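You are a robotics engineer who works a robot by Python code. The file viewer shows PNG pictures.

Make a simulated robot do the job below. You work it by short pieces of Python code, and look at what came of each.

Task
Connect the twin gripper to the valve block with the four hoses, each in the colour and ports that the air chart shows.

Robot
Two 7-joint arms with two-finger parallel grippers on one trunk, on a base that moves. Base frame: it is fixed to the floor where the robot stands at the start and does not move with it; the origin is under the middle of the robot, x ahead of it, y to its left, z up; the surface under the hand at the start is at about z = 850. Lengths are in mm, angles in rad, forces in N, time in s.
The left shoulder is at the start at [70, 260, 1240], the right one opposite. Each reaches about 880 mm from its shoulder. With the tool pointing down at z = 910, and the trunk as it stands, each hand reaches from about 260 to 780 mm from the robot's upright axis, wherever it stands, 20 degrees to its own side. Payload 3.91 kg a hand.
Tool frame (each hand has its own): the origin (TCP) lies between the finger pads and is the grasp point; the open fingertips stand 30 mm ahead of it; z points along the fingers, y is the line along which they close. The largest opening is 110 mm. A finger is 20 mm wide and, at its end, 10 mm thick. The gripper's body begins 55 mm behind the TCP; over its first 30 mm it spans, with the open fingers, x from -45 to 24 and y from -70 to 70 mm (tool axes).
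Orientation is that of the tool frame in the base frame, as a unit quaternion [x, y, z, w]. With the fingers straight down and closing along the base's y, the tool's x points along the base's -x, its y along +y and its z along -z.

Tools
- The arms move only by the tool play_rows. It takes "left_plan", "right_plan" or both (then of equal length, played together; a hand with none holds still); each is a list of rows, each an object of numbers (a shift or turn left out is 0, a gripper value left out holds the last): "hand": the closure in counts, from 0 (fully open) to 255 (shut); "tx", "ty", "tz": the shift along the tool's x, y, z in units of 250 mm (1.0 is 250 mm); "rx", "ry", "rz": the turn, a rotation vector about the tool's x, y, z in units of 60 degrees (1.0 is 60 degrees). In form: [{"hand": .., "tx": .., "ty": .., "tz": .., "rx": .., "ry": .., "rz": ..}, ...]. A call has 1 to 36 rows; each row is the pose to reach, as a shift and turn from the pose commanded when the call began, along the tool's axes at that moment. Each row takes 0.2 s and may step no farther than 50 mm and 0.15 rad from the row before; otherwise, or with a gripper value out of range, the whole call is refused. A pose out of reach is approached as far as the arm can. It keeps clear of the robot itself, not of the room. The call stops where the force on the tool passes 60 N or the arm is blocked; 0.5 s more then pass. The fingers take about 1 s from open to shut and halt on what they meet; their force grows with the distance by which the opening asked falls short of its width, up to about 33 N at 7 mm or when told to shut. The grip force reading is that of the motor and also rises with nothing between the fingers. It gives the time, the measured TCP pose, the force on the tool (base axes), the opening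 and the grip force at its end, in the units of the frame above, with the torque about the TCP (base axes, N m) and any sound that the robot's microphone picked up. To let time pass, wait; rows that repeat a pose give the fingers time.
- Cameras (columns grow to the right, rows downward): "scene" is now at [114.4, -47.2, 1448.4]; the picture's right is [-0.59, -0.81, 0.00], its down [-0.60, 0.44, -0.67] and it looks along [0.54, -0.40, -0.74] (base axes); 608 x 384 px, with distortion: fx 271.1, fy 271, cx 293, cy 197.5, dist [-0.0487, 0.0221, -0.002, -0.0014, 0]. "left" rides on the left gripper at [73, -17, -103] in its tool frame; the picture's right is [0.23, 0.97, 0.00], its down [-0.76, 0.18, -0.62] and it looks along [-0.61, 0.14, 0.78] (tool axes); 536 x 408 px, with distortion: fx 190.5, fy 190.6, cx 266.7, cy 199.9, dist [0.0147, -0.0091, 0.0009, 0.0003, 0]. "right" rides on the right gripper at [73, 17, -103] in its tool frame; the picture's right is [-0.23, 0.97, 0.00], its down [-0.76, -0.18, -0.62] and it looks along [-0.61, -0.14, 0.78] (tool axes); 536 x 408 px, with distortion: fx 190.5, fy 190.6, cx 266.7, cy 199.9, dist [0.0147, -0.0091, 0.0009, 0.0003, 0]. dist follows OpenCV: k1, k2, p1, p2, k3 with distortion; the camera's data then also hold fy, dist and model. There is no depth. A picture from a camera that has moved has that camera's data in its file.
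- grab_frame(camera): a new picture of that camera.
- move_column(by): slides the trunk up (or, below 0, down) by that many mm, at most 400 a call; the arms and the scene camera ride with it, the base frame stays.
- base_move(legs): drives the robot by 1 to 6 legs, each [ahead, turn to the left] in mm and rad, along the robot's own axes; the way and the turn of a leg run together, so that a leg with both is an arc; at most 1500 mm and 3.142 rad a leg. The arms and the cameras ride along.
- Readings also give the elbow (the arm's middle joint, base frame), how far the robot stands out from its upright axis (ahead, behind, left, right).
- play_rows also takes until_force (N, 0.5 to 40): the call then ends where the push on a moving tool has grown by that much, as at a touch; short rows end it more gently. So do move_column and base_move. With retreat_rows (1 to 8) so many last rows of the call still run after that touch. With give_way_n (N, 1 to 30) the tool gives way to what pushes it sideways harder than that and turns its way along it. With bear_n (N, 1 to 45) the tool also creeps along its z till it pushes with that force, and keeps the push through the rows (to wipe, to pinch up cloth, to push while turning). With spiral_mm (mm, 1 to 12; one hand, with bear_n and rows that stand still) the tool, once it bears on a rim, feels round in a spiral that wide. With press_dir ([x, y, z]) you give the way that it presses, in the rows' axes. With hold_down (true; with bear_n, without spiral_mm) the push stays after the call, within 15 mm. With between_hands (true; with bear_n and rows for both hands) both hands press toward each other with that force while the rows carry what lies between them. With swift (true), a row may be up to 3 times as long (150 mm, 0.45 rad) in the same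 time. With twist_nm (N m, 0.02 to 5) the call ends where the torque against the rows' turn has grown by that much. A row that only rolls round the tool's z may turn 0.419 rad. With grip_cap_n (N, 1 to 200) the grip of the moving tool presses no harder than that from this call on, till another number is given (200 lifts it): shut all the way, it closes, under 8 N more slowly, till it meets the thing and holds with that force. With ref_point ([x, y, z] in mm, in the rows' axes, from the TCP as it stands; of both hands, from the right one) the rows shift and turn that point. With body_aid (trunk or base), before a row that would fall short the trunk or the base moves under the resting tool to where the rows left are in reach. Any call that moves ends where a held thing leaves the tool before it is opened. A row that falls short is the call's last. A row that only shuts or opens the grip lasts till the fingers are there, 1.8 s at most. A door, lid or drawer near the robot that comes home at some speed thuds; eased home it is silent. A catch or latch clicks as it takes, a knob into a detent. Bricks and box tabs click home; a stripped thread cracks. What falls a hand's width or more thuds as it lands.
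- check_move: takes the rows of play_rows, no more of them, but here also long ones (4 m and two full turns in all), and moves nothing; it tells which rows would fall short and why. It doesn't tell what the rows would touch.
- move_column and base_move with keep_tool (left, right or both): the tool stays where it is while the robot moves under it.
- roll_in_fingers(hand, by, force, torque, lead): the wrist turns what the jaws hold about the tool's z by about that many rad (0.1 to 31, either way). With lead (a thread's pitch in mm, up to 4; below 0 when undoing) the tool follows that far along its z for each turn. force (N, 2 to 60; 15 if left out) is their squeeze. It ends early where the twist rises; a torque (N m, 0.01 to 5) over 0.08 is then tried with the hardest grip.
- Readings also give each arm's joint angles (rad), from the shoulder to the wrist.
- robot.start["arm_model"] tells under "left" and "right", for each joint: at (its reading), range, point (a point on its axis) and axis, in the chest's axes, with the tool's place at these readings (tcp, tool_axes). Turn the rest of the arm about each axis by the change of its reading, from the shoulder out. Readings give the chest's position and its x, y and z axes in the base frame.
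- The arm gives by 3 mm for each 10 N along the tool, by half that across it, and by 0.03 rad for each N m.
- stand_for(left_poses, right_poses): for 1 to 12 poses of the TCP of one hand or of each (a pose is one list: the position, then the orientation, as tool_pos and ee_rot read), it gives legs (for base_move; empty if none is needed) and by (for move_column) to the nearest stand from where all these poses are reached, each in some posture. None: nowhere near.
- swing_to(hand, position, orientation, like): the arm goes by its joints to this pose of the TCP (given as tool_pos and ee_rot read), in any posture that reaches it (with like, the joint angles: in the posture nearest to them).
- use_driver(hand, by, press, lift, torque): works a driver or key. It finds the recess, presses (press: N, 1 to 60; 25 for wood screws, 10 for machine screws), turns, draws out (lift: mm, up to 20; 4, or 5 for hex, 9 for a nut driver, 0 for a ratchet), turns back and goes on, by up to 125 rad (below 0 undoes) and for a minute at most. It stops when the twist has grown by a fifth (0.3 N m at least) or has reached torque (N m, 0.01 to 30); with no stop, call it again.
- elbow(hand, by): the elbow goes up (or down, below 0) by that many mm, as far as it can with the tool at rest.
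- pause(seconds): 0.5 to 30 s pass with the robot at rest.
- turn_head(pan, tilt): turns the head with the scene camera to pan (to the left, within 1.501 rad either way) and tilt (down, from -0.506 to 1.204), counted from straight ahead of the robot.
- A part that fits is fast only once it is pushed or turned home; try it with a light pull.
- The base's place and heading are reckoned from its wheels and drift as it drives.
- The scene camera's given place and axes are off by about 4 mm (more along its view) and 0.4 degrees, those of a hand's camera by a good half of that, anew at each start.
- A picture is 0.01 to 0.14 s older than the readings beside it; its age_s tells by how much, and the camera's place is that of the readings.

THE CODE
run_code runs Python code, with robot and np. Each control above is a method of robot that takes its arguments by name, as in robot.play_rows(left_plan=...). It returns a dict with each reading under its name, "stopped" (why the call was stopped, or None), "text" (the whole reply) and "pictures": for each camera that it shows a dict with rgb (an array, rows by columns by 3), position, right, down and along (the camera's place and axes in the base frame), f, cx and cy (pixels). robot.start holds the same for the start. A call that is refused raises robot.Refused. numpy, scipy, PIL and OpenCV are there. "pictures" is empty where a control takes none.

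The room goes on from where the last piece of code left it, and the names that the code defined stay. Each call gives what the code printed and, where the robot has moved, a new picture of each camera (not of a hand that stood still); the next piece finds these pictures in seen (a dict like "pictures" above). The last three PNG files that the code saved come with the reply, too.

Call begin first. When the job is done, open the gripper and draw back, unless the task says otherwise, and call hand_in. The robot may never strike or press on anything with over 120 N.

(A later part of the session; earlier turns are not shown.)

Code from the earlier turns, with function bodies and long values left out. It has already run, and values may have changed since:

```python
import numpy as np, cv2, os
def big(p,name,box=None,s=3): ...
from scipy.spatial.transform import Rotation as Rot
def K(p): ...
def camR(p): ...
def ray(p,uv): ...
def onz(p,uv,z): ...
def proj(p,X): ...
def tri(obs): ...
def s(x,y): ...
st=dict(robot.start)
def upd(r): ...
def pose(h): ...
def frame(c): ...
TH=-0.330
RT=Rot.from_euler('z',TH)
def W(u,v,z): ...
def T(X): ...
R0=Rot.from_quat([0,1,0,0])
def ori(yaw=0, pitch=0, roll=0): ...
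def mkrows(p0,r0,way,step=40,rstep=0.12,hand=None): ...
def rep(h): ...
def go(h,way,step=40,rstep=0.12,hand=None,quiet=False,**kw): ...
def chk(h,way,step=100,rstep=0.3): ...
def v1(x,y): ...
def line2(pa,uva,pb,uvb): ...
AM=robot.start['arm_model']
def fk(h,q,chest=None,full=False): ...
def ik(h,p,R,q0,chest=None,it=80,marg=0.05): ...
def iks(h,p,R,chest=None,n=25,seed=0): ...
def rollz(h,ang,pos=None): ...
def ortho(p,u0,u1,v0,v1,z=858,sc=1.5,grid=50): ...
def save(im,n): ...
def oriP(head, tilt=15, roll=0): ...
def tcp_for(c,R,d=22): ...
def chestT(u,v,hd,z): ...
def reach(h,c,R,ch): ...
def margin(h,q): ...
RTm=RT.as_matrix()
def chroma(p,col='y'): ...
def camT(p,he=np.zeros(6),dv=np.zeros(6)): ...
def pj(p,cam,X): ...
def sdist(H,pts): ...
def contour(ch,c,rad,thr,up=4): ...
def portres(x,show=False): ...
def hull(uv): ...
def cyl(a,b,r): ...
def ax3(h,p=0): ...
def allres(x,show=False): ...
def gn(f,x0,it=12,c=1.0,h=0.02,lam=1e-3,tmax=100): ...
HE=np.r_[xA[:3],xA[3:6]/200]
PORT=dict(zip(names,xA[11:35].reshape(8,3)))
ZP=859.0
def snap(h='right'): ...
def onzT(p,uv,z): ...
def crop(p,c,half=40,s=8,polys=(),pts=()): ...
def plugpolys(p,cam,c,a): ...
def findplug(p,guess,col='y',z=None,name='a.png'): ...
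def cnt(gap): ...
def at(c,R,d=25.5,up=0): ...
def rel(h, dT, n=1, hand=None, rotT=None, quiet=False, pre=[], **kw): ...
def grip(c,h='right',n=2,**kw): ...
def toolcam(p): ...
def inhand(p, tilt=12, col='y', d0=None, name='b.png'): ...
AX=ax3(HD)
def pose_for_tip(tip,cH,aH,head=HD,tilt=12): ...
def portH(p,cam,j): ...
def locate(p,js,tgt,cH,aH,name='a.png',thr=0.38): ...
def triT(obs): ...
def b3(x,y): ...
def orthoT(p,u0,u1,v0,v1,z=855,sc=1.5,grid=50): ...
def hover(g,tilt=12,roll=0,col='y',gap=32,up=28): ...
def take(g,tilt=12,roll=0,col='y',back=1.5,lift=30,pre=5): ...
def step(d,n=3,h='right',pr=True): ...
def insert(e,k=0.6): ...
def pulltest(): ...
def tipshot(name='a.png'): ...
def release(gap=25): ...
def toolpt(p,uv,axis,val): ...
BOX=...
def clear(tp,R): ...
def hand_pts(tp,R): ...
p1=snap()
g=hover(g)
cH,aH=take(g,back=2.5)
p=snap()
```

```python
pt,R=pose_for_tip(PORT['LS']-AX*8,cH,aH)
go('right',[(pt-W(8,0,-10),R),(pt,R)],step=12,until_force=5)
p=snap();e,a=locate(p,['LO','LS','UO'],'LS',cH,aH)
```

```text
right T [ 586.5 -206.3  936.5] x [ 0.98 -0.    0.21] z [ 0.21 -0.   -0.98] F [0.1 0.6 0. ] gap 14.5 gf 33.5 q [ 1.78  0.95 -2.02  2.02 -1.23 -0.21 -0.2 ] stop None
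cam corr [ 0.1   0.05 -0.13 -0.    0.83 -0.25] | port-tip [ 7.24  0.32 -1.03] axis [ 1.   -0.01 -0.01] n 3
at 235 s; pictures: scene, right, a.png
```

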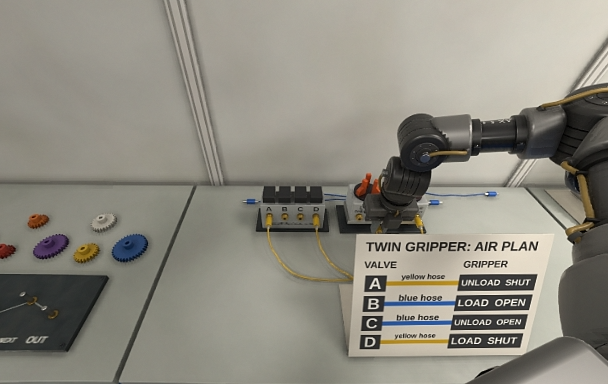

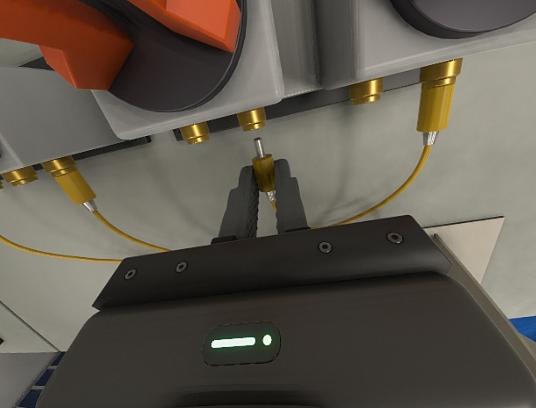

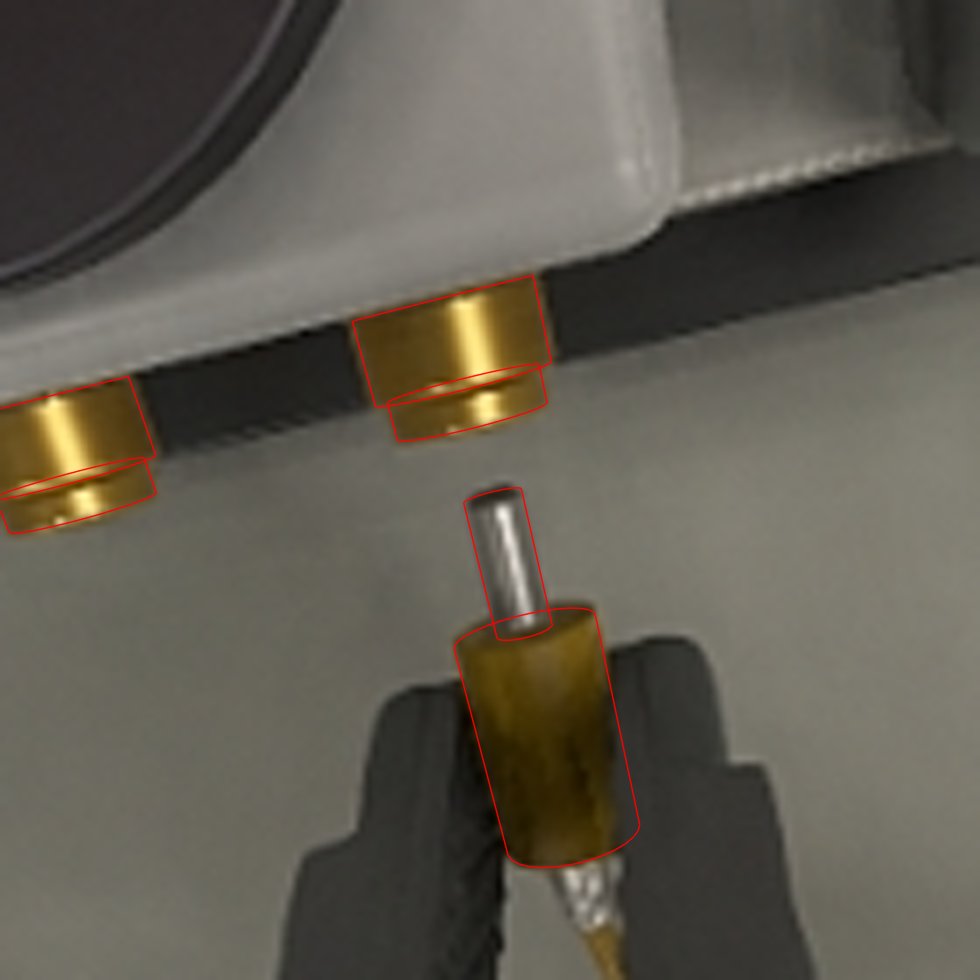

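```python
ok=insert(e+[0,0,0.5],0.8);print(ok)
if ok: ok=pulltest();print(ok)
tipshot()
if ok:
    release()
    go('right',[(W(600,-130,1090),oriP(0,15))])
    p=snap();save(orthoT(p,400,870,-550,250,z=870,sc=1.6),'b.png')
```

```text
cmd -0.7 dep -1.6 [ 0.3  0.3 -0.4] 
cmd 0.6 dep 1.4 [-0.3 -1.1 -0.7] 
cmd 1.9 dep 1.0 [-2.2 -0.3 -1.8] 
cmd 3.2 dep 1.9 [-3.6  0.  -0.5] 
cmd 4.5 dep 2.4 [-4.6 -1.6  0.4] 
cmd 5.8 dep 4.5 [-2.6 -0.9  0.3] 
cmd 7.1 dep 6.0 [-4.4 -0.5 -0.4] 
cmd 8.4 dep 6.4 [-6.2  0.3 -0.1] 
cmd 9.7 dep 7.5 [-8.  -0.1  2. ] 
cmd 11.0 dep 7.8 [-8.6 -0.4  0.1] 
cmd 12.3 dep 8.4 [-10.7   1.5  -0.9] 
cmd 13.6 dep 11.0 [-9.8  0.1 -0.2] 
cmd 14.9 dep 11.4 [-8.9  0.5 -2. ] 
cmd 16.2 dep 12.9 [-9.2  0.4 -1.2] ['heard: snap']
cmd 17.5 dep 12.9 [-11.7   0.2  -0.6] ['heard: snap']
cmd 18.8 dep 13.0 [-15.8  -0.1   1.4] ['heard: snap']
True
pull [4.6 0.1 0.5] moved -0.5
True
right T [ 606.2 -206.5  935.6] x [ 0.98 -0.01  0.2 ] z [ 0.2   0.   -0.98] F [ 0.9 -0.   0.2] gap 24.4 gf 0.0 q [ 1.77  0.94 -2.    1.93 -1.22 -0.18 -0.27] stop None
right T [ 591.1 -206.9  981.6] x [ 0.98 -0.01  0.2 ] z [ 0.2   0.   -0.98] F [-0.4  1.  -0.3] gap 24.4 gf 0.0 q [ 1.92  0.95 -2.03  2.03 -1.28 -0.1  -0.19] stop None
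right T [ 597.3 -129.1 1090.5] x [ 0.97 -0.    0.26] z [ 0.26  0.01 -0.97] F [-0.7  0.4 -0.6] gap 24.4 gf 0.1 q [ 2.21  0.7  -2.13  2.02 -1.25  0.12  0.  ] stop None
at 257 s; pictures: scene, right, a.png, b.png
```

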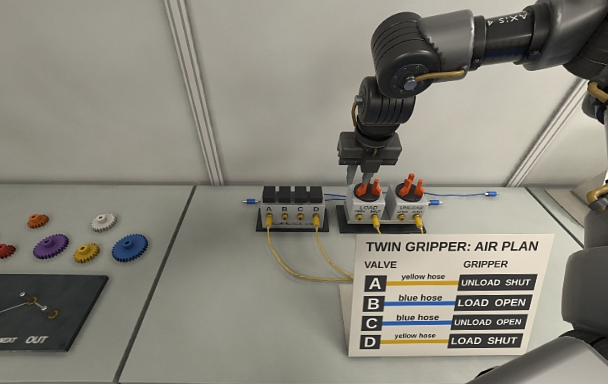

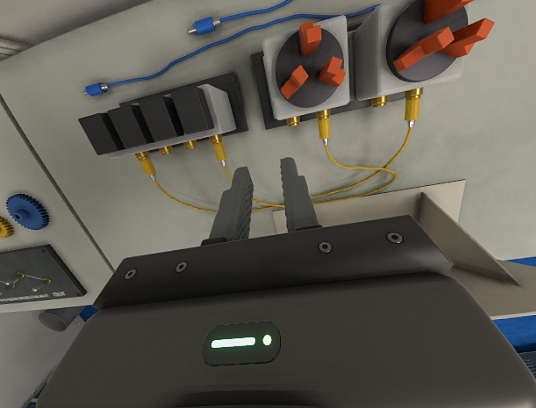

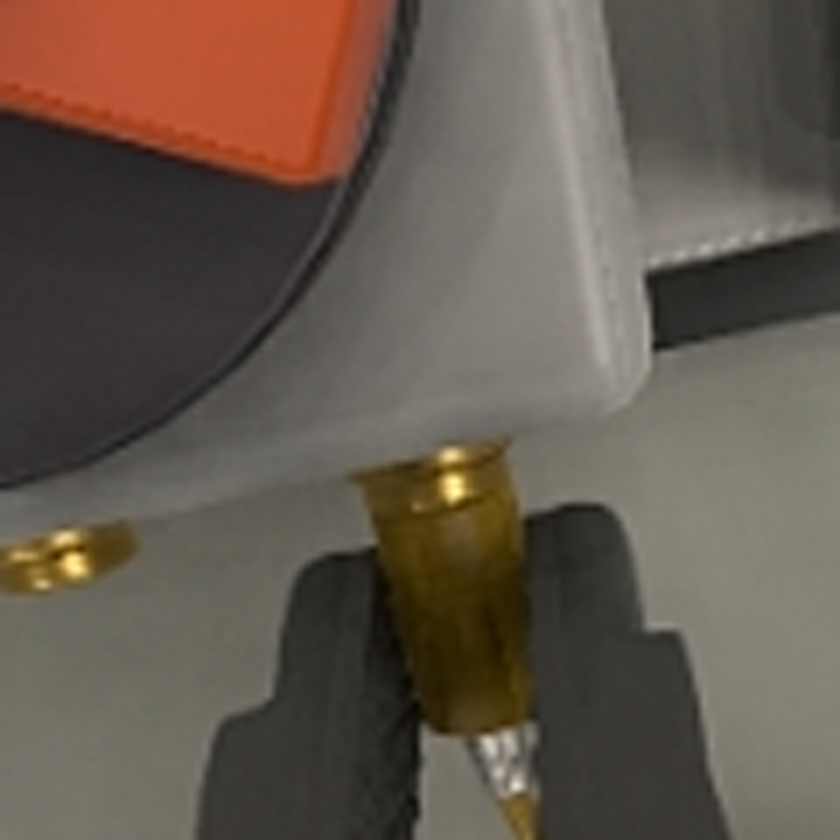

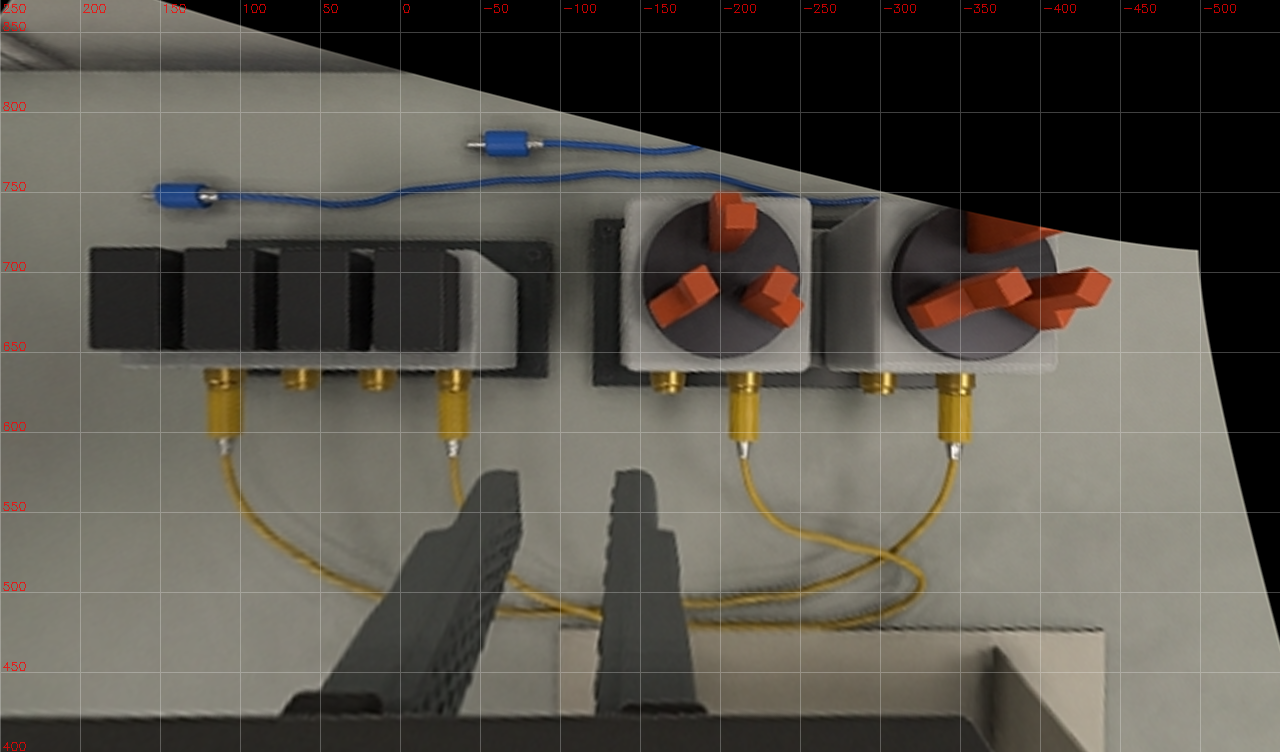

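```python
pl,ql=pose('left')
def lookat(yaw,pitch): return Rot.from_euler('z',yaw,degrees=True)*R0*Rot.from_euler('y',-pitch,degrees=True)
for yaw in(-130,130):
    Rl=lookat(yaw,0); chk('left',[(pl+[-60,30,-30],lookat(yaw/2,0)),(pl+[-120,60,-60],Rl)])
```

```text
every row is in reach
left hand would fall short: row 2, 3, 4, 5, 6, 7, 8 (row 2: joint 5, 7 at its end (1 is at the shoulder); short by 10.0 mm and 0.157 rad; another posture of the arm reaches the last pose; with body_aid the robot looks for a place from which the rows are in reach)
at 257 s; pictures: scene
```

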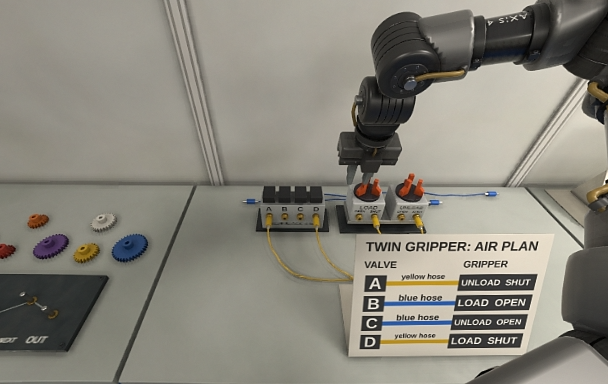

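```python
go('left',[(pl+[-50,40,-40],lookat(-65,0)),(pl+[-110,100,-90],lookat(-115,10))])
p=frame('left');big(p,'a.png',(0,0,536,300),2.5);PL=p
```

```text
left T [ 180.5  542.  1109.4] x [ 0.07  0.98 -0.17] z [-0.02 -0.17 -0.99] F [ 0.6 -0.2  0.4] gap 110.0 gf 0.0 q [ 2.79  1.2  -2.56  2.17 -1.46  0.56  0.41] stop None
at 261 s; pictures: scene, left, a.png
```

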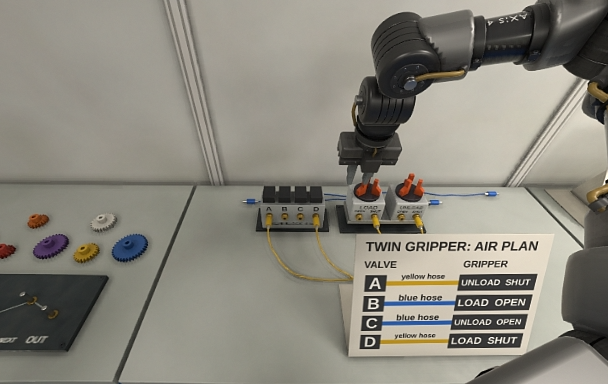

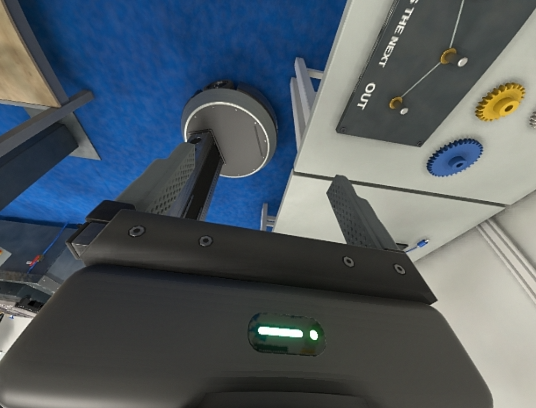

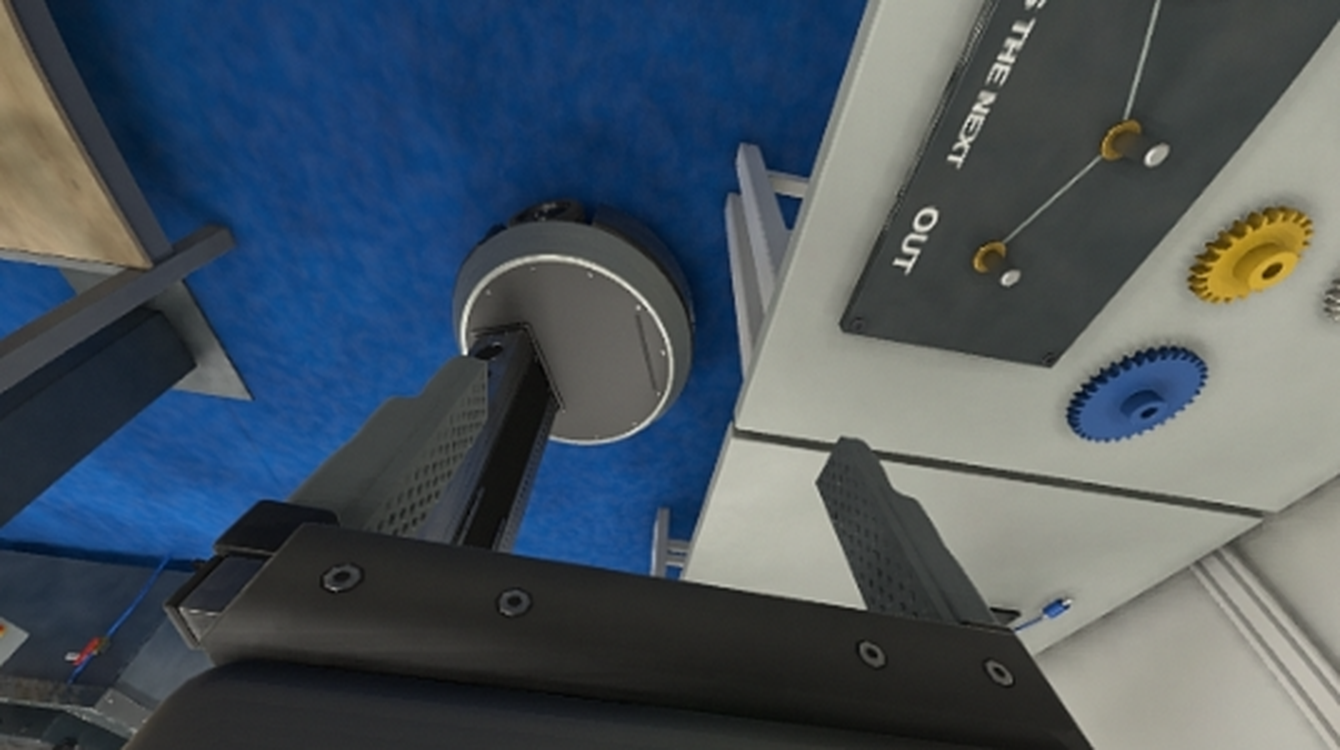

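```python
for n,uv,z in[('leg',(733,200),0),('leg2',(745,150),0),('legR',(662,510),0),('foot',(252,400),0),('bar end',(232,235),850),('bar end',(232,235),1000),('wood corner',(150,268),850),('wood corner',(150,268),700)]:
    print(n,z,T(onz(PL,(uv[0]/2.5,uv[1]/2.5),z)).round())
print(T(st['left_elbow']),T(st['left_tool_pos']))
tasks2={'B':((590,35,911),oriP(0,12)),'LO':((590,-166,911),oriP(0,12)),'UO':((590,-281,911),oriP(0,12)),
 'B1L':((752,150,859),oriP(90,12,0)),'B1Lup':((752,150,1000),oriP(90,12,0)),'B1R':((748,-436,859),oriP(-90,12,0)),'B2L':((785,-62,859),oriP(90,12,-3)),'B2R':((785,-500,859),oriP(-90,12,3)),
 'gapup':((700,-100,1100),oriP(60,12)),'Rup':((700,-250,1150),oriP(-60,12)),'Rup2':((600,-150,1150),oriP(0,12))}
rgR=np.array(AM['right']['range'])
def best(c,R,ch):
    out=[]
    for q0 in([1.8,0.5,-2.1,1.6,-1.1,0,-1],[1.9,1.1,-2.2,1.5,-1.1,0,0.5],[1.7,0.2,-2.,1.0,-1.0,0.2,-1.6],[2.2,0.8,-2.4,1.5,-1.0,0.2,0]):
        q,ok=ik('right',at(c,R)[0],R,q0,ch,it=80)
        if ok: out.append(q)
    return max(out,key=lambda q:margin('right',q).min()) if out else None
for cfg in[(0,0,0.63,1240),(0,0,0.73,1240)]:
    ch=chestT(*cfg);print(cfg)
    for n,(c,R) in tasks2.items():
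        q=best(c,R,ch);print('  ',n,q,None if q is None else T(fk('right',q,ch,True)[2][3]).round(),clear(*at(c,R))[:2])
```

```text
leg 0 [317. 315.   0.]
leg2 0 [319. 407.   0.]
legR 0 [ 315. -745.    0.]
foot 0 [-1041.  -477.     0.]
bar end 850 [-123.  463.  850.]
bar end 1000 [   4.  537. 1000.]
wood corner 850 [-198.  428.  850.]
wood corner 700 [-358.  340.  700.]
[ -57.02  621.67 1365.6 ] [ 180.5   542.04 1109.4 ]
(0, 0, 0.63, 1240)
   B [ 1.85  0.67 -2.19  2.03 -1.15 -0.19  0.36] [ 583. -163. 1308.] [(47.5, 'body', 'valve'), (61.7, 'cam', 'valve')]
   LO [ 2.02  1.29 -2.33  2.25 -1.24 -0.31 -0.05] [ 519. -386. 1276.] [(23.1, 'cam', 'jawL'), (51.3, 'body', 'jawL')]
   UO [ 1.79  1.7  -1.93  2.17 -1.37 -0.29 -0.48] [ 420. -485. 1225.] [(22.8, 'cam', 'jawU'), (50.3, 'body', 'jawU')]
   B1L [ 1.57  0.41 -2.14  0.83 -0.92  0.45 -1.92] [ 573.  -61. 1222.] [(-8.0, 'body', 'valve'), (41.6, 'wrist', 'valve')]
   B1Lup [ 1.86  0.43 -2.23  0.98 -1.03  0.58 -1.85] [ 568.  -77. 1323.] [(48.0, 'body', 'wall'), (58.3, 'wrist', 'wall')]
   B1R [ 1.66  1.27 -2.26  0.94 -1.16  0.17  0.36] [ 528. -376. 1233.] [(21.6, 'body', 'jawU'), (25.1, 'body', 'unload')]
   B2L [ 1.64  0.89 -2.16  1.15 -0.88  0.32 -2.15] [ 582. -242. 1240.] [(12.7, 'body', 'jawL'), (15.5, 'body', 'load')]
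   B2R [ 1.33  1.07 -2.27  0.27 -1.05  0.6   0.11] [ 553. -316. 1173.] [(18.7, 'body', 'wall'), (33.8, 'wrist', 'wall')]
   gapup [ 2.38  1.08 -2.27  1.71 -1.35  0.33 -1.41] [ 522. -341. 1371.] [(87.5, 'cam', 'wall'), (104.7, 'body', 'wall')]
   Rup None None [(104.7, 'body', 'wall'), (116.9, 'cam', 'wall')]
   Rup2 None None [(171.0, 'body', 'charttop'), (187.7, 'cam', 'wall')]
(0, 0, 0.73, 1240)
   B [ 1.87  0.82 -2.22  2.12 -1.18 -0.23  0.4 ] [ 599. -160. 1305.] [(47.5, 'body', 'valve'), (61.7, 'cam', 'valve')]
   LO [ 2.11  1.51 -2.33  2.31 -1.37 -0.33 -0.07] [ 514. -394. 1246.] [(23.1, 'cam', 'jawL'), (51.3, 'body', 'jawL')]
   UO [ 1.73  1.88 -1.84  2.2  -1.39 -0.29 -0.54] [ 408. -479. 1218.] [(22.8, 'cam', 'jawU'), (50.3, 'body', 'jawU')]
   B1L [ 1.59  0.62 -2.09  1.03 -0.92  0.34 -1.88] [ 598.  -77. 1230.] [(-8.0, 'body', 'valve'), (41.6, 'wrist', 'valve')]
   B1Lup [ 1.91  0.63 -2.22  1.15 -1.05  0.48 -1.81] [ 590.  -91. 1329.] [(48.0, 'body', 'wall'), (58.3, 'wrist', 'wall')]
   B1R [ 1.79  1.44 -2.36  0.98 -1.16  0.13  0.33] [ 529. -375. 1234.] [(21.6, 'body', 'jawU'), (25.1, 'body', 'unload')]
   B2L [ 1.66  1.07 -2.15  1.26 -0.89  0.27 -2.15] [ 591. -250. 1241.] [(12.7, 'body', 'jawL'), (15.5, 'body', 'load')]
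   B2R [ 1.55  1.31 -2.52  0.59 -0.9   0.53  0.29] [ 552. -339. 1212.] [(18.7, 'body', 'wall'), (33.8, 'wrist', 'wall')]
   gapup [ 2.65  1.21 -2.5   1.79 -1.39  0.31 -1.41] [ 527. -343. 1362.] [(87.5, 'cam', 'wall'), (104.7, 'body', 'wall')]
   Rup None None [(104.7, 'body', 'wall'), (116.9, 'cam', 'wall')]
   Rup2 None None [(171.0, 'body', 'charttop'), (187.7, 'cam', 'wall')]
at 261 s; pictures: none, as the robot has not moved
```

```python
go('left',[(pl+[-50,40,-30],lookat(-65,0))])
PL2=frame('left')
go('left',[(pl+[0,-10,10],lookat(-20,0))])
save(PL2['rgb'],'b.png')
go('right',[(W(590,-200,1090),oriP(-15,15))])
r=upd(robot.base_move(legs=[[0,0.33]]));print(r['text'])
upd(robot.turn_head(pan=-0.66,tilt=0.75))
rep('right')
```

```text
left T [ 253.8  506.1 1168.9] x [-0.7   0.72  0.  ] z [ 0.  0. -1.] F [-0.1  0.7 -0.3] gap 110.0 gf 0.0 q [ 2.67  0.89 -2.38  2.13 -1.37  0.58  1.47] stop None
left T [ 317.9  473.9 1208.1] x [-1.    0.02  0.  ] z [-0.  0. -1.] F [0.1 0.3 0.7] gap 110.0 gf 0.1 q [ 2.57  0.71 -2.27  1.93 -1.37  0.68  2.25] stop None
right T [ 592.9 -200.5 1090.6] x [ 0.93 -0.24  0.26] z [ 0.25 -0.07 -0.96] F [0.9 0.2 0.4] gap 24.4 gf 0.1 q [ 2.27  0.83 -2.18  2.07 -1.34  0.1   0.16] stop None
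clock: 269.1
left_tool_pos: [311.8, 479.0, 1207.3]
left_ee_rot: [0.006, 1.0, -0.002, -0.001]
left_force: [-0.8, -0.7, 0.4]
left_ft_torque: [-0.02, -0.01, 0.0]
left_finger_gap: 110.0
left_gripper_force: 0.0
left_joint angles: [2.573, 0.709, -2.267, 1.929, -1.374, 0.679, 2.243]
left_elbow: [72.8, 542.8, 1475.5]
right_tool_pos: [594.1, -194.7, 1091.6]
right_ee_rot: [0.983, -0.124, 0.132, 0.019]
right_force: [-0.1, 0.1, -0.3]
right_ft_torque: [0.01, 0.0, 0.01]
right_finger_gap: 24.4
right_gripper_force: 0.1
right_joint angles: [2.271, 0.827, -2.182, 2.068, -1.344, 0.105, 0.155]
right_elbow: [450.6, -394.1, 1394.3]
trunk travel left (down, up): [-740.0, 200.0]
robot x, y, heading: [1.9, -1.4, 0.337]
stands out: [543.0, 284.0, 571.0, 599.0]
chest position: [-0.4, -0.2, 1229.6]
chest axes: [[0.9431, 0.3324, -0.0002], [-0.3324, 0.9431, -0.0008], [-0.0001, 0.0008, 1.0]]
head pan, tilt: [-0.328, 0.749]
right T [ 625.     8.  1090.6] x [0.96 0.08 0.26] z [ 0.26  0.02 -0.96] F [ 0.8 -0.5  0.7] gap 24.4 gf 0.0 q [ 2.27  0.83 -2.18  2.07 -1.34  0.1   0.16] stop None
at 270 s; pictures: scene, right, left, b.png
```

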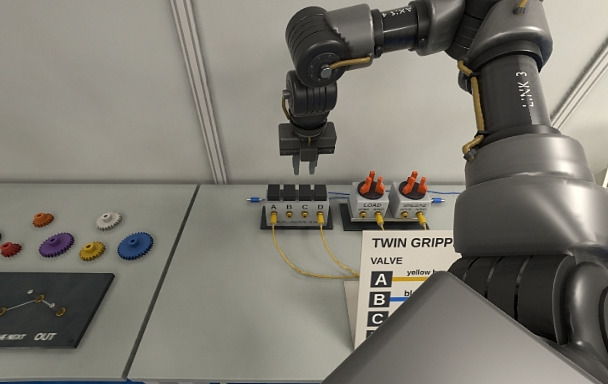

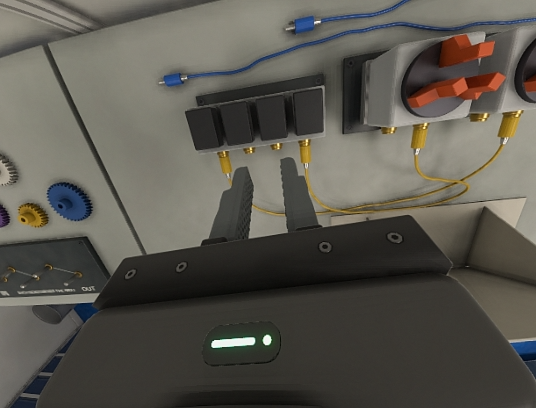

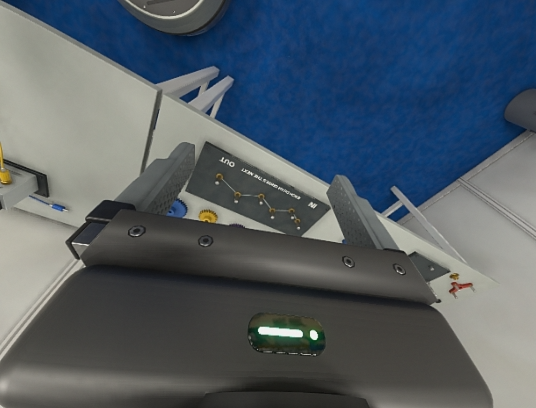

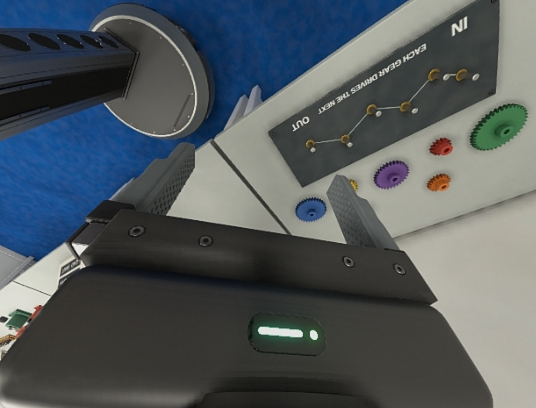

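```python
def drift(p,js,name='a.png'):
    ch=chroma(p);cam=camT(p,HE);ks=[]
    for j in js:
        X=PORT[j]+[6,0,0];c=pj(p,cam,X)[0]
        k=contour(ch,c,190*20/((X-cam[0])@cam[1][:,2])*1.25,0.38)
        if k is not None and len(k)>10: ks.append((j,k))
    def f(x):
        cam=camT(p,HE,np.r_[x[:3],x[3:]/200]);res=[]
        for j,k in ks:
            H1,H2=portH(p,cam,j);res.append(np.minimum(sdist(H1,k),sdist(H2,k))/0.4*np.sqrt(12/len(k)))
        return np.concatenate(res+[x[:3]/[8,8,0.9],x[3:]/[0.2,0.2,3]])
    x,A,_=gn(f,np.zeros(6),it=20,c=0.7);cam2=camT(p,HE,np.r_[x[:3],x[3:]/200])
    im=cv2.resize(p['rgb'][:260],None,fx=2.5,fy=2.5,interpolation=cv2.INTER_CUBIC)
    for j,k in ks:
        for H in portH(p,cam2,j): cv2.polylines(im,[((H+.5)*2.5*16-8).astype(np.int32)],True,(255,0,0),1,cv2.LINE_AA,4)
    save(im,name);print('drift',x,'cam',cam[0]);return x
go('right',[(W(580,-70,1020),oriP(0,15))])
p=snap();x=drift(p,['B','C','LO','UO'])
```

```text
right T [ 580.8  -70.6 1020. ] x [0.97 0.   0.26] z [ 0.26  0.   -0.97] F [0.9 1.  0.2] gap 24.4 gf 0.0 q [ 2.22  1.03 -2.26  2.36 -1.35 -0.11  0.33] stop None
drift [-0.31 -8.75  0.71  0.03 -0.04 -2.3 ] cam [ 626.95  -88.39 1137.15]
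at 271 s; pictures: scene, right, a.png
```

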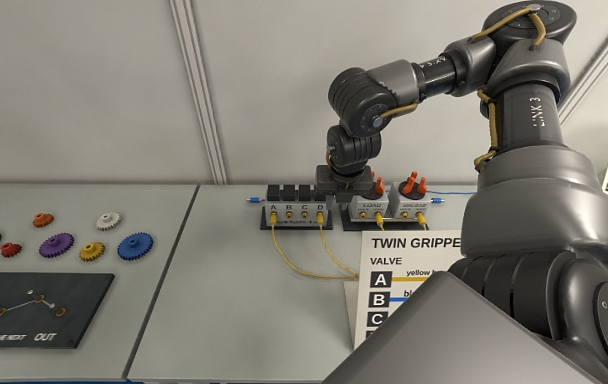

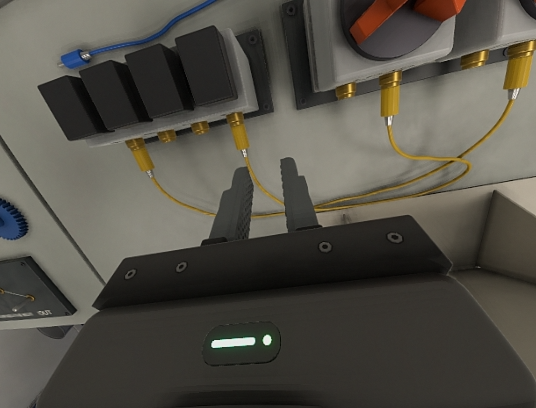

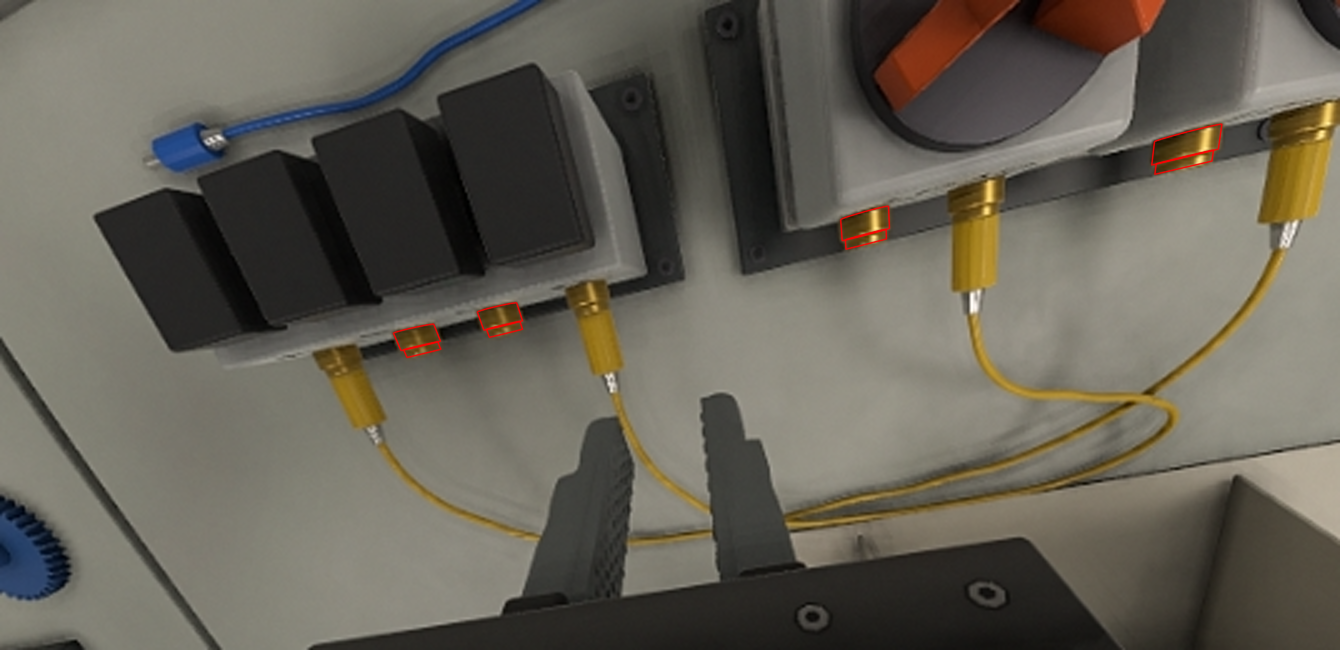

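```python
def setTH(t):
    global TH,RT,RTm
    TH=t;RT=Rot.from_euler('z',TH);RTm=RT.as_matrix()
setTH(TH+0.0132)
x=drift(p,['B','C','LO','UO'])
BOX['valve']=((640,-70,850),(697,100,951));BOX['coil']=((646,-64,950),(693,91,976))
for tilt,roll in[(12,0),(12,4),(10,5),(8,3)]: print(tilt,roll,clear(*at((752,148,ZP),oriP(90,tilt,roll))))
way=[(W(640,40,1040),oriP(45,12)),(W(745,140,1020),oriP(90,12,2))]
chk('right',way+[at((752,148,ZP),oriP(90,12,4))],step=40)
go('right',way,hand=cnt(30))
print(T(st['right_elbow']))
p=snap();g=findplug(p,(752,150,90),'b')
```

```text
drift [ 0.91 -0.49  0.7   0.04 -0.04  0.34] cam [ 625.73  -96.65 1137.15]
12 0 [(-5.0, 'body', 'valve'), (-1.0, 'body', 'coil'), (42.7, 'wrist', 'coil')]
12 4 [(-0.0, 'body', 'valve'), (5.4, 'body', 'coil'), (36.8, 'body', 'wall')]
10 5 [(1.5, 'body', 'valve'), (7.2, 'body', 'coil'), (34.1, 'body', 'wall')]
8 3 [(-1.1, 'body', 'valve'), (4.0, 'body', 'coil'), (39.6, 'body', 'wall')]
every row is in reach
right T [ 745.4  140.7 1020.5] x [0.01 0.98 0.21] z [-0.03  0.21 -0.98] F [-0.3 -1.   0.5] gap 29.4 gf 0.1 q [ 1.88  0.5  -2.22  1.05 -1.05  0.58 -1.83] stop None
[ 575.72  -84.66 1317.9 ]
plug [752.26 142.98  89.19] med 0.4121574489790589
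at 275 s; pictures: scene, right, a.png
```

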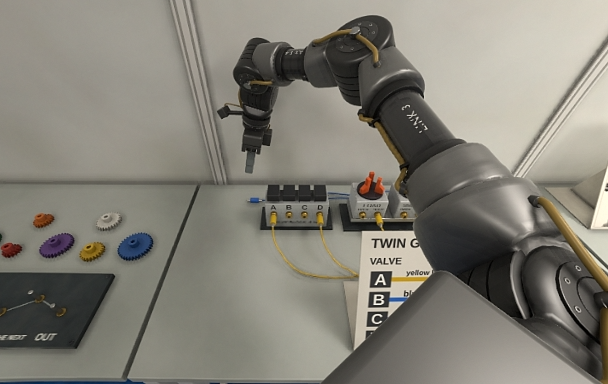

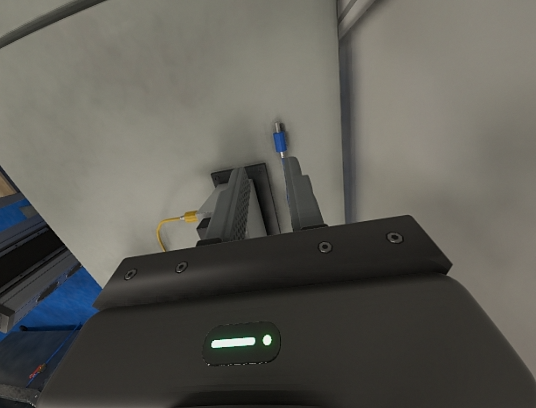

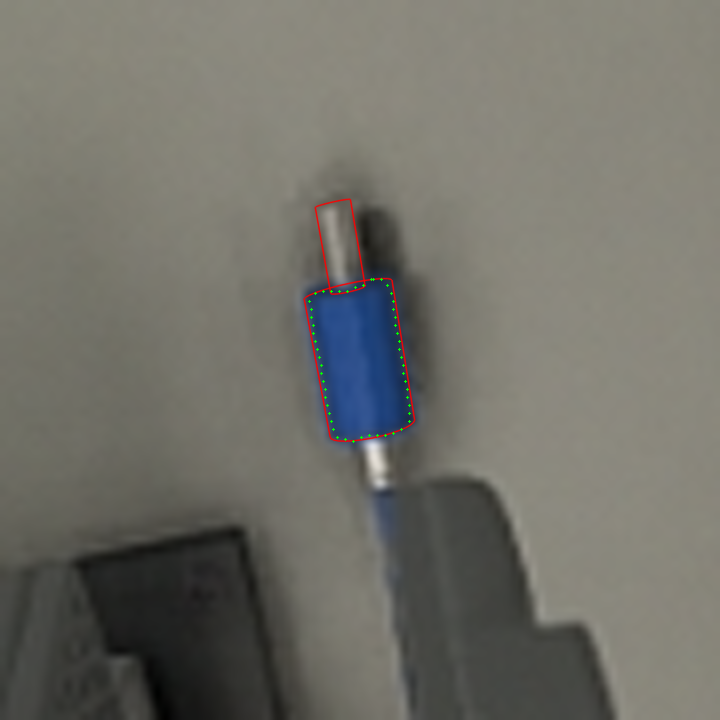

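```python
def hand_pts(tp,R):
    xs=np.linspace(-45,24,15);ys=np.linspace(-60,60,25);zs=np.linspace(-55,-135,17)
    B=np.array([[x,y,z] for x in xs for y in ys for z in zs if x in(-45,24) or abs(y)==60 or z==-55])
    C=np.array([[x,y,z] for x in(55,75,98) for y in(-8,17,42) for z in(-88,-110,-135)])
    Wr=np.array([[50*np.cos(a),50*np.sin(a),z] for a in np.linspace(0,6.28,16) for z in(-140,-170,-200,-230)])
    return {n:T(tp+R.apply(x)) for n,x in(('body',B),('cam',C),('wrist',Wr))}
for hd,tilt,roll,du in[(105,12,0,0),(112,12,0,0),(112,12,0,4),(120,12,0,4),(105,12,3,4),(110,8,0,4),(105,0,0,4),(120,12,0,12)]: print(hd,tilt,roll,du,clear(*at((752+du,142,ZP),oriP(hd,tilt,roll))))
```

```text
105 12 0 0 [(4.1, 'body', 'valve'), (10.2, 'body', 'coil'), (30.0, 'body', 'wall')]
112 12 0 0 [(6.7, 'body', 'valve'), (13.8, 'body', 'coil'), (23.4, 'body', 'wall')]
112 12 0 4 [(10.5, 'body', 'valve'), (17.5, 'body', 'coil'), (19.4, 'body', 'wall')]
120 12 0 4 [(12.1, 'body', 'valve'), (13.3, 'body', 'wall'), (20.1, 'body', 'coil')]
105 12 3 4 [(12.1, 'body', 'valve'), (18.6, 'body', 'wall'), (18.8, 'body', 'coil')]
110 8 0 4 [(9.9, 'body', 'valve'), (16.6, 'body', 'coil'), (24.7, 'body', 'wall')]
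105 0 0 4 [(7.9, 'body', 'valve'), (14.2, 'body', 'coil'), (34.4, 'body', 'wall')]
120 12 0 12 [(5.3, 'body', 'wall'), (19.0, 'body', 'valve'), (19.7, 'wrist', 'wall')]
at 275 s; pictures: none, as the robot has not moved
```

```python
R=oriP(108,12);c=np.array([754,142,ZP])
chk('right',[at(c,R,up=110),at(c,R)],step=40)
go('right',[at(c,R,up=110)],hand=cnt(34))
go('right',[at(c,R,up=28)],step=15,until_force=4)
print(T(st['right_elbow']))
p=snap();g=findplug(p,g,'b')
```

```text
every row is in reach
right T [757.  136.7 994. ] x [-0.3   0.93  0.21] z [-0.07  0.2  -0.98] F [-0.2  0.   0.1] gap 34.5 gf 0.1 q [ 1.82  0.45 -2.26  0.91 -1.05  0.67 -2.22] stop None
right T [755.9 136.1 911.1] x [-0.3   0.93  0.2 ] z [-0.06  0.2  -0.98] F [-0.7 -0.  -0.2] gap 34.5 gf 0.0 q [ 1.66  0.46 -2.23  0.89 -0.93  0.57 -2.2 ] stop None
[ 579.46  -64.6  1241.8 ]
plug [752.37 144.46  90.01] med 0.6647541366781127
at 280 s; pictures: scene, right, a.png
```

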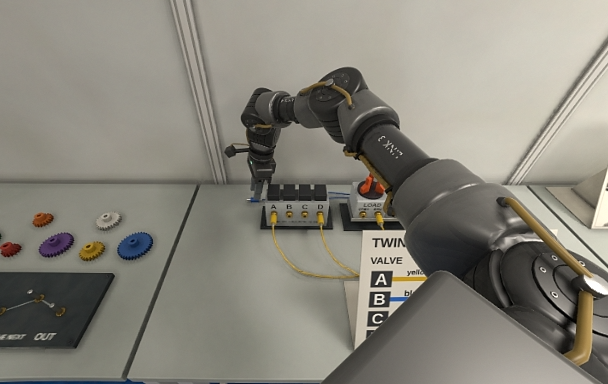

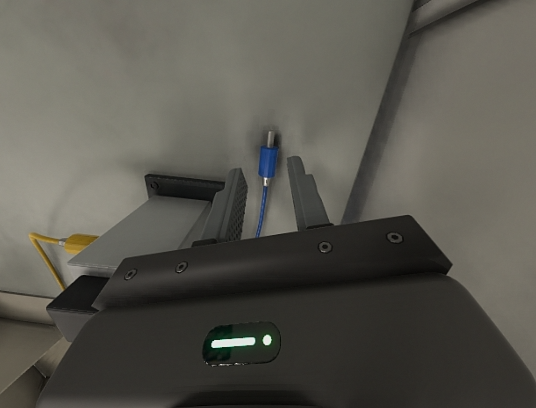

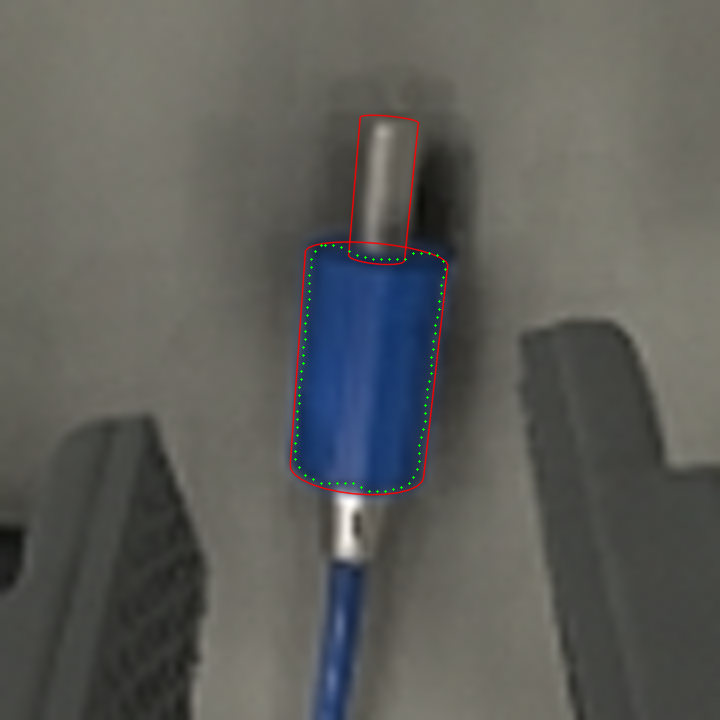

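```python
def chroma(p,col='y'):
    im=p['rgb'].astype(np.float32)
    if col=='y': return (im[...,0]-im[...,2])/(im.sum(2)/3+30)
    return (im[...,2]-im[...,0])/(im.sum(2)/3+30)+0.22
g=findplug(p,g,'b')
cH,aH=take((g[0]+1,g[1],108),col='b',back=2.5)
```

```text
plug [752.42 144.57  89.29] med 0.14642900462538933
right T [754.1 136.9 890.6] x [-0.3   0.93  0.21] z [-0.06  0.21 -0.98] F [-1.3 -0.5  0.1] gap 34.5 gf 0.1 q [ 1.62  0.44 -2.24  0.84 -0.89  0.58 -2.2 ] stop None
right T [755.8 138.8 881.4] x [-0.3   0.93  0.21] z [-0.06  0.21 -0.98] F [ 0.2 -0.5  0.7] gap 34.5 gf 0.2 q [ 1.6   0.44 -2.24  0.83 -0.88  0.58 -2.2 ] stop stopped in row 19 (right hand): the force on the tool changed by as much as was asked; the commanded pose now lies on the row's line, as far along as the tool got
right T [755.1 137.7 882.5] x [-0.3   0.93  0.21] z [-0.06  0.21 -0.98] F [ 0.9  0.1 -0.1] gap 14.5 gf 33.2 q [ 1.6   0.43 -2.24  0.83 -0.88  0.59 -2.21] stop None
right T [752.8 138.2 911.9] x [-0.3   0.93  0.21] z [-0.06  0.21 -0.98] F [-0.3  0.4  0.8] gap 14.5 gf 33.7 q [ 1.66  0.45 -2.24  0.88 -0.92  0.59 -2.2 ] stop None
inhand [ 6.07 -0.36  0.15] [ 0.89 -0.36 25.03] med 0.5695012684941503
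at 288 s; pictures: scene, right, a.png, b.png
```

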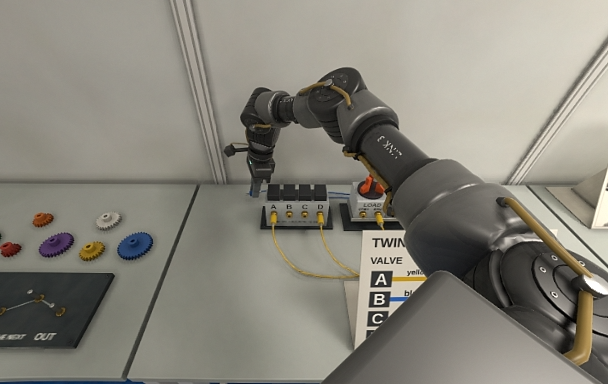

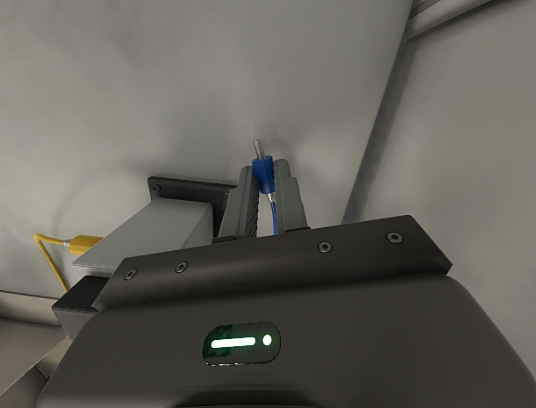

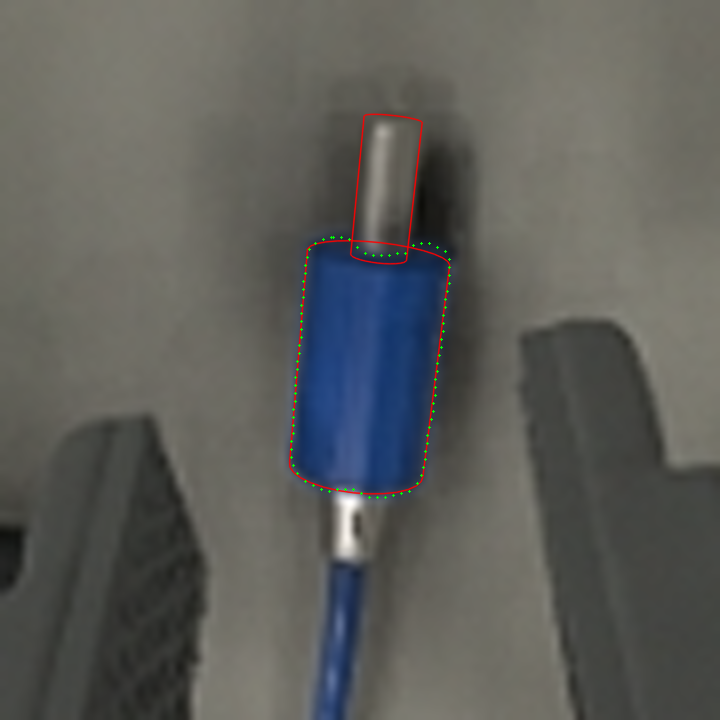

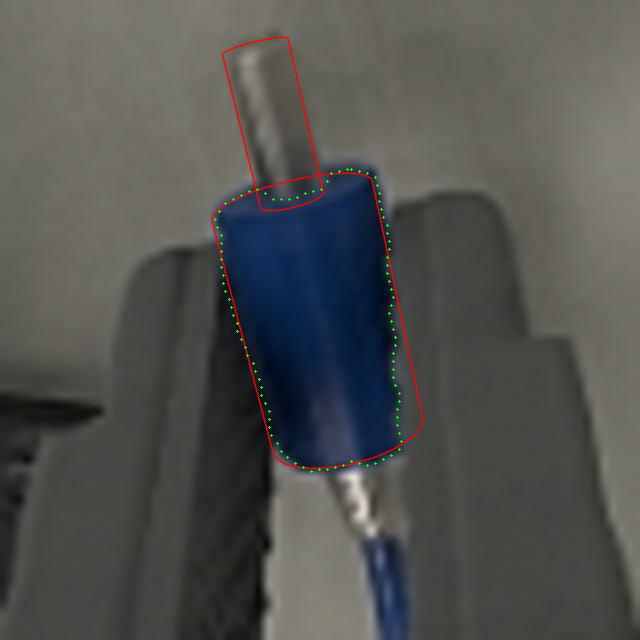

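```python
w1=[(W(753,120,975),oriP(105,12)),(W(748,40,1035),oriP(90,12)),(W(735,-50,1065),oriP(60,12)),(W(715,-95,1075),oriP(25,12))]
w2=[(W(650,-102,1055),oriP(5,12)),(W(590,-105,1010),oriP(0,12))]
for w in w1+w2: print(clear(*w)[:2])
chk('right',w1+w2,step=40)
go('right',w1,step=18,rstep=0.08)
p=snap()
save(orthoT(p,500,870,-550,250,z=858,sc=1.6),'a.png')
```

```text
[(30.4, 'body', 'wall'), (45.3, 'wrist', 'wall')]
[(52.0, 'body', 'wall'), (62.3, 'wrist', 'wall')]
[(49.8, 'cam', 'wall'), (67.0, 'body', 'wall')]
[(57.0, 'cam', 'wall'), (103.4, 'body', 'jawL')]
[(91.6, 'body', 'jawL'), (129.1, 'cam', 'wall')]
[(70.0, 'body', 'jawL'), (84.7, 'body', 'charttop')]
every row is in reach
right T [ 718.   -95.3 1078.3] x [0.89 0.42 0.2 ] z [ 0.18  0.09 -0.98] F [-0.  -0.2  0.9] gap 14.5 gf 33.2 q [ 2.25  1.08 -2.2   1.72 -1.36  0.15 -0.78] stop None
at 294 s; pictures: scene, right, a.png
```

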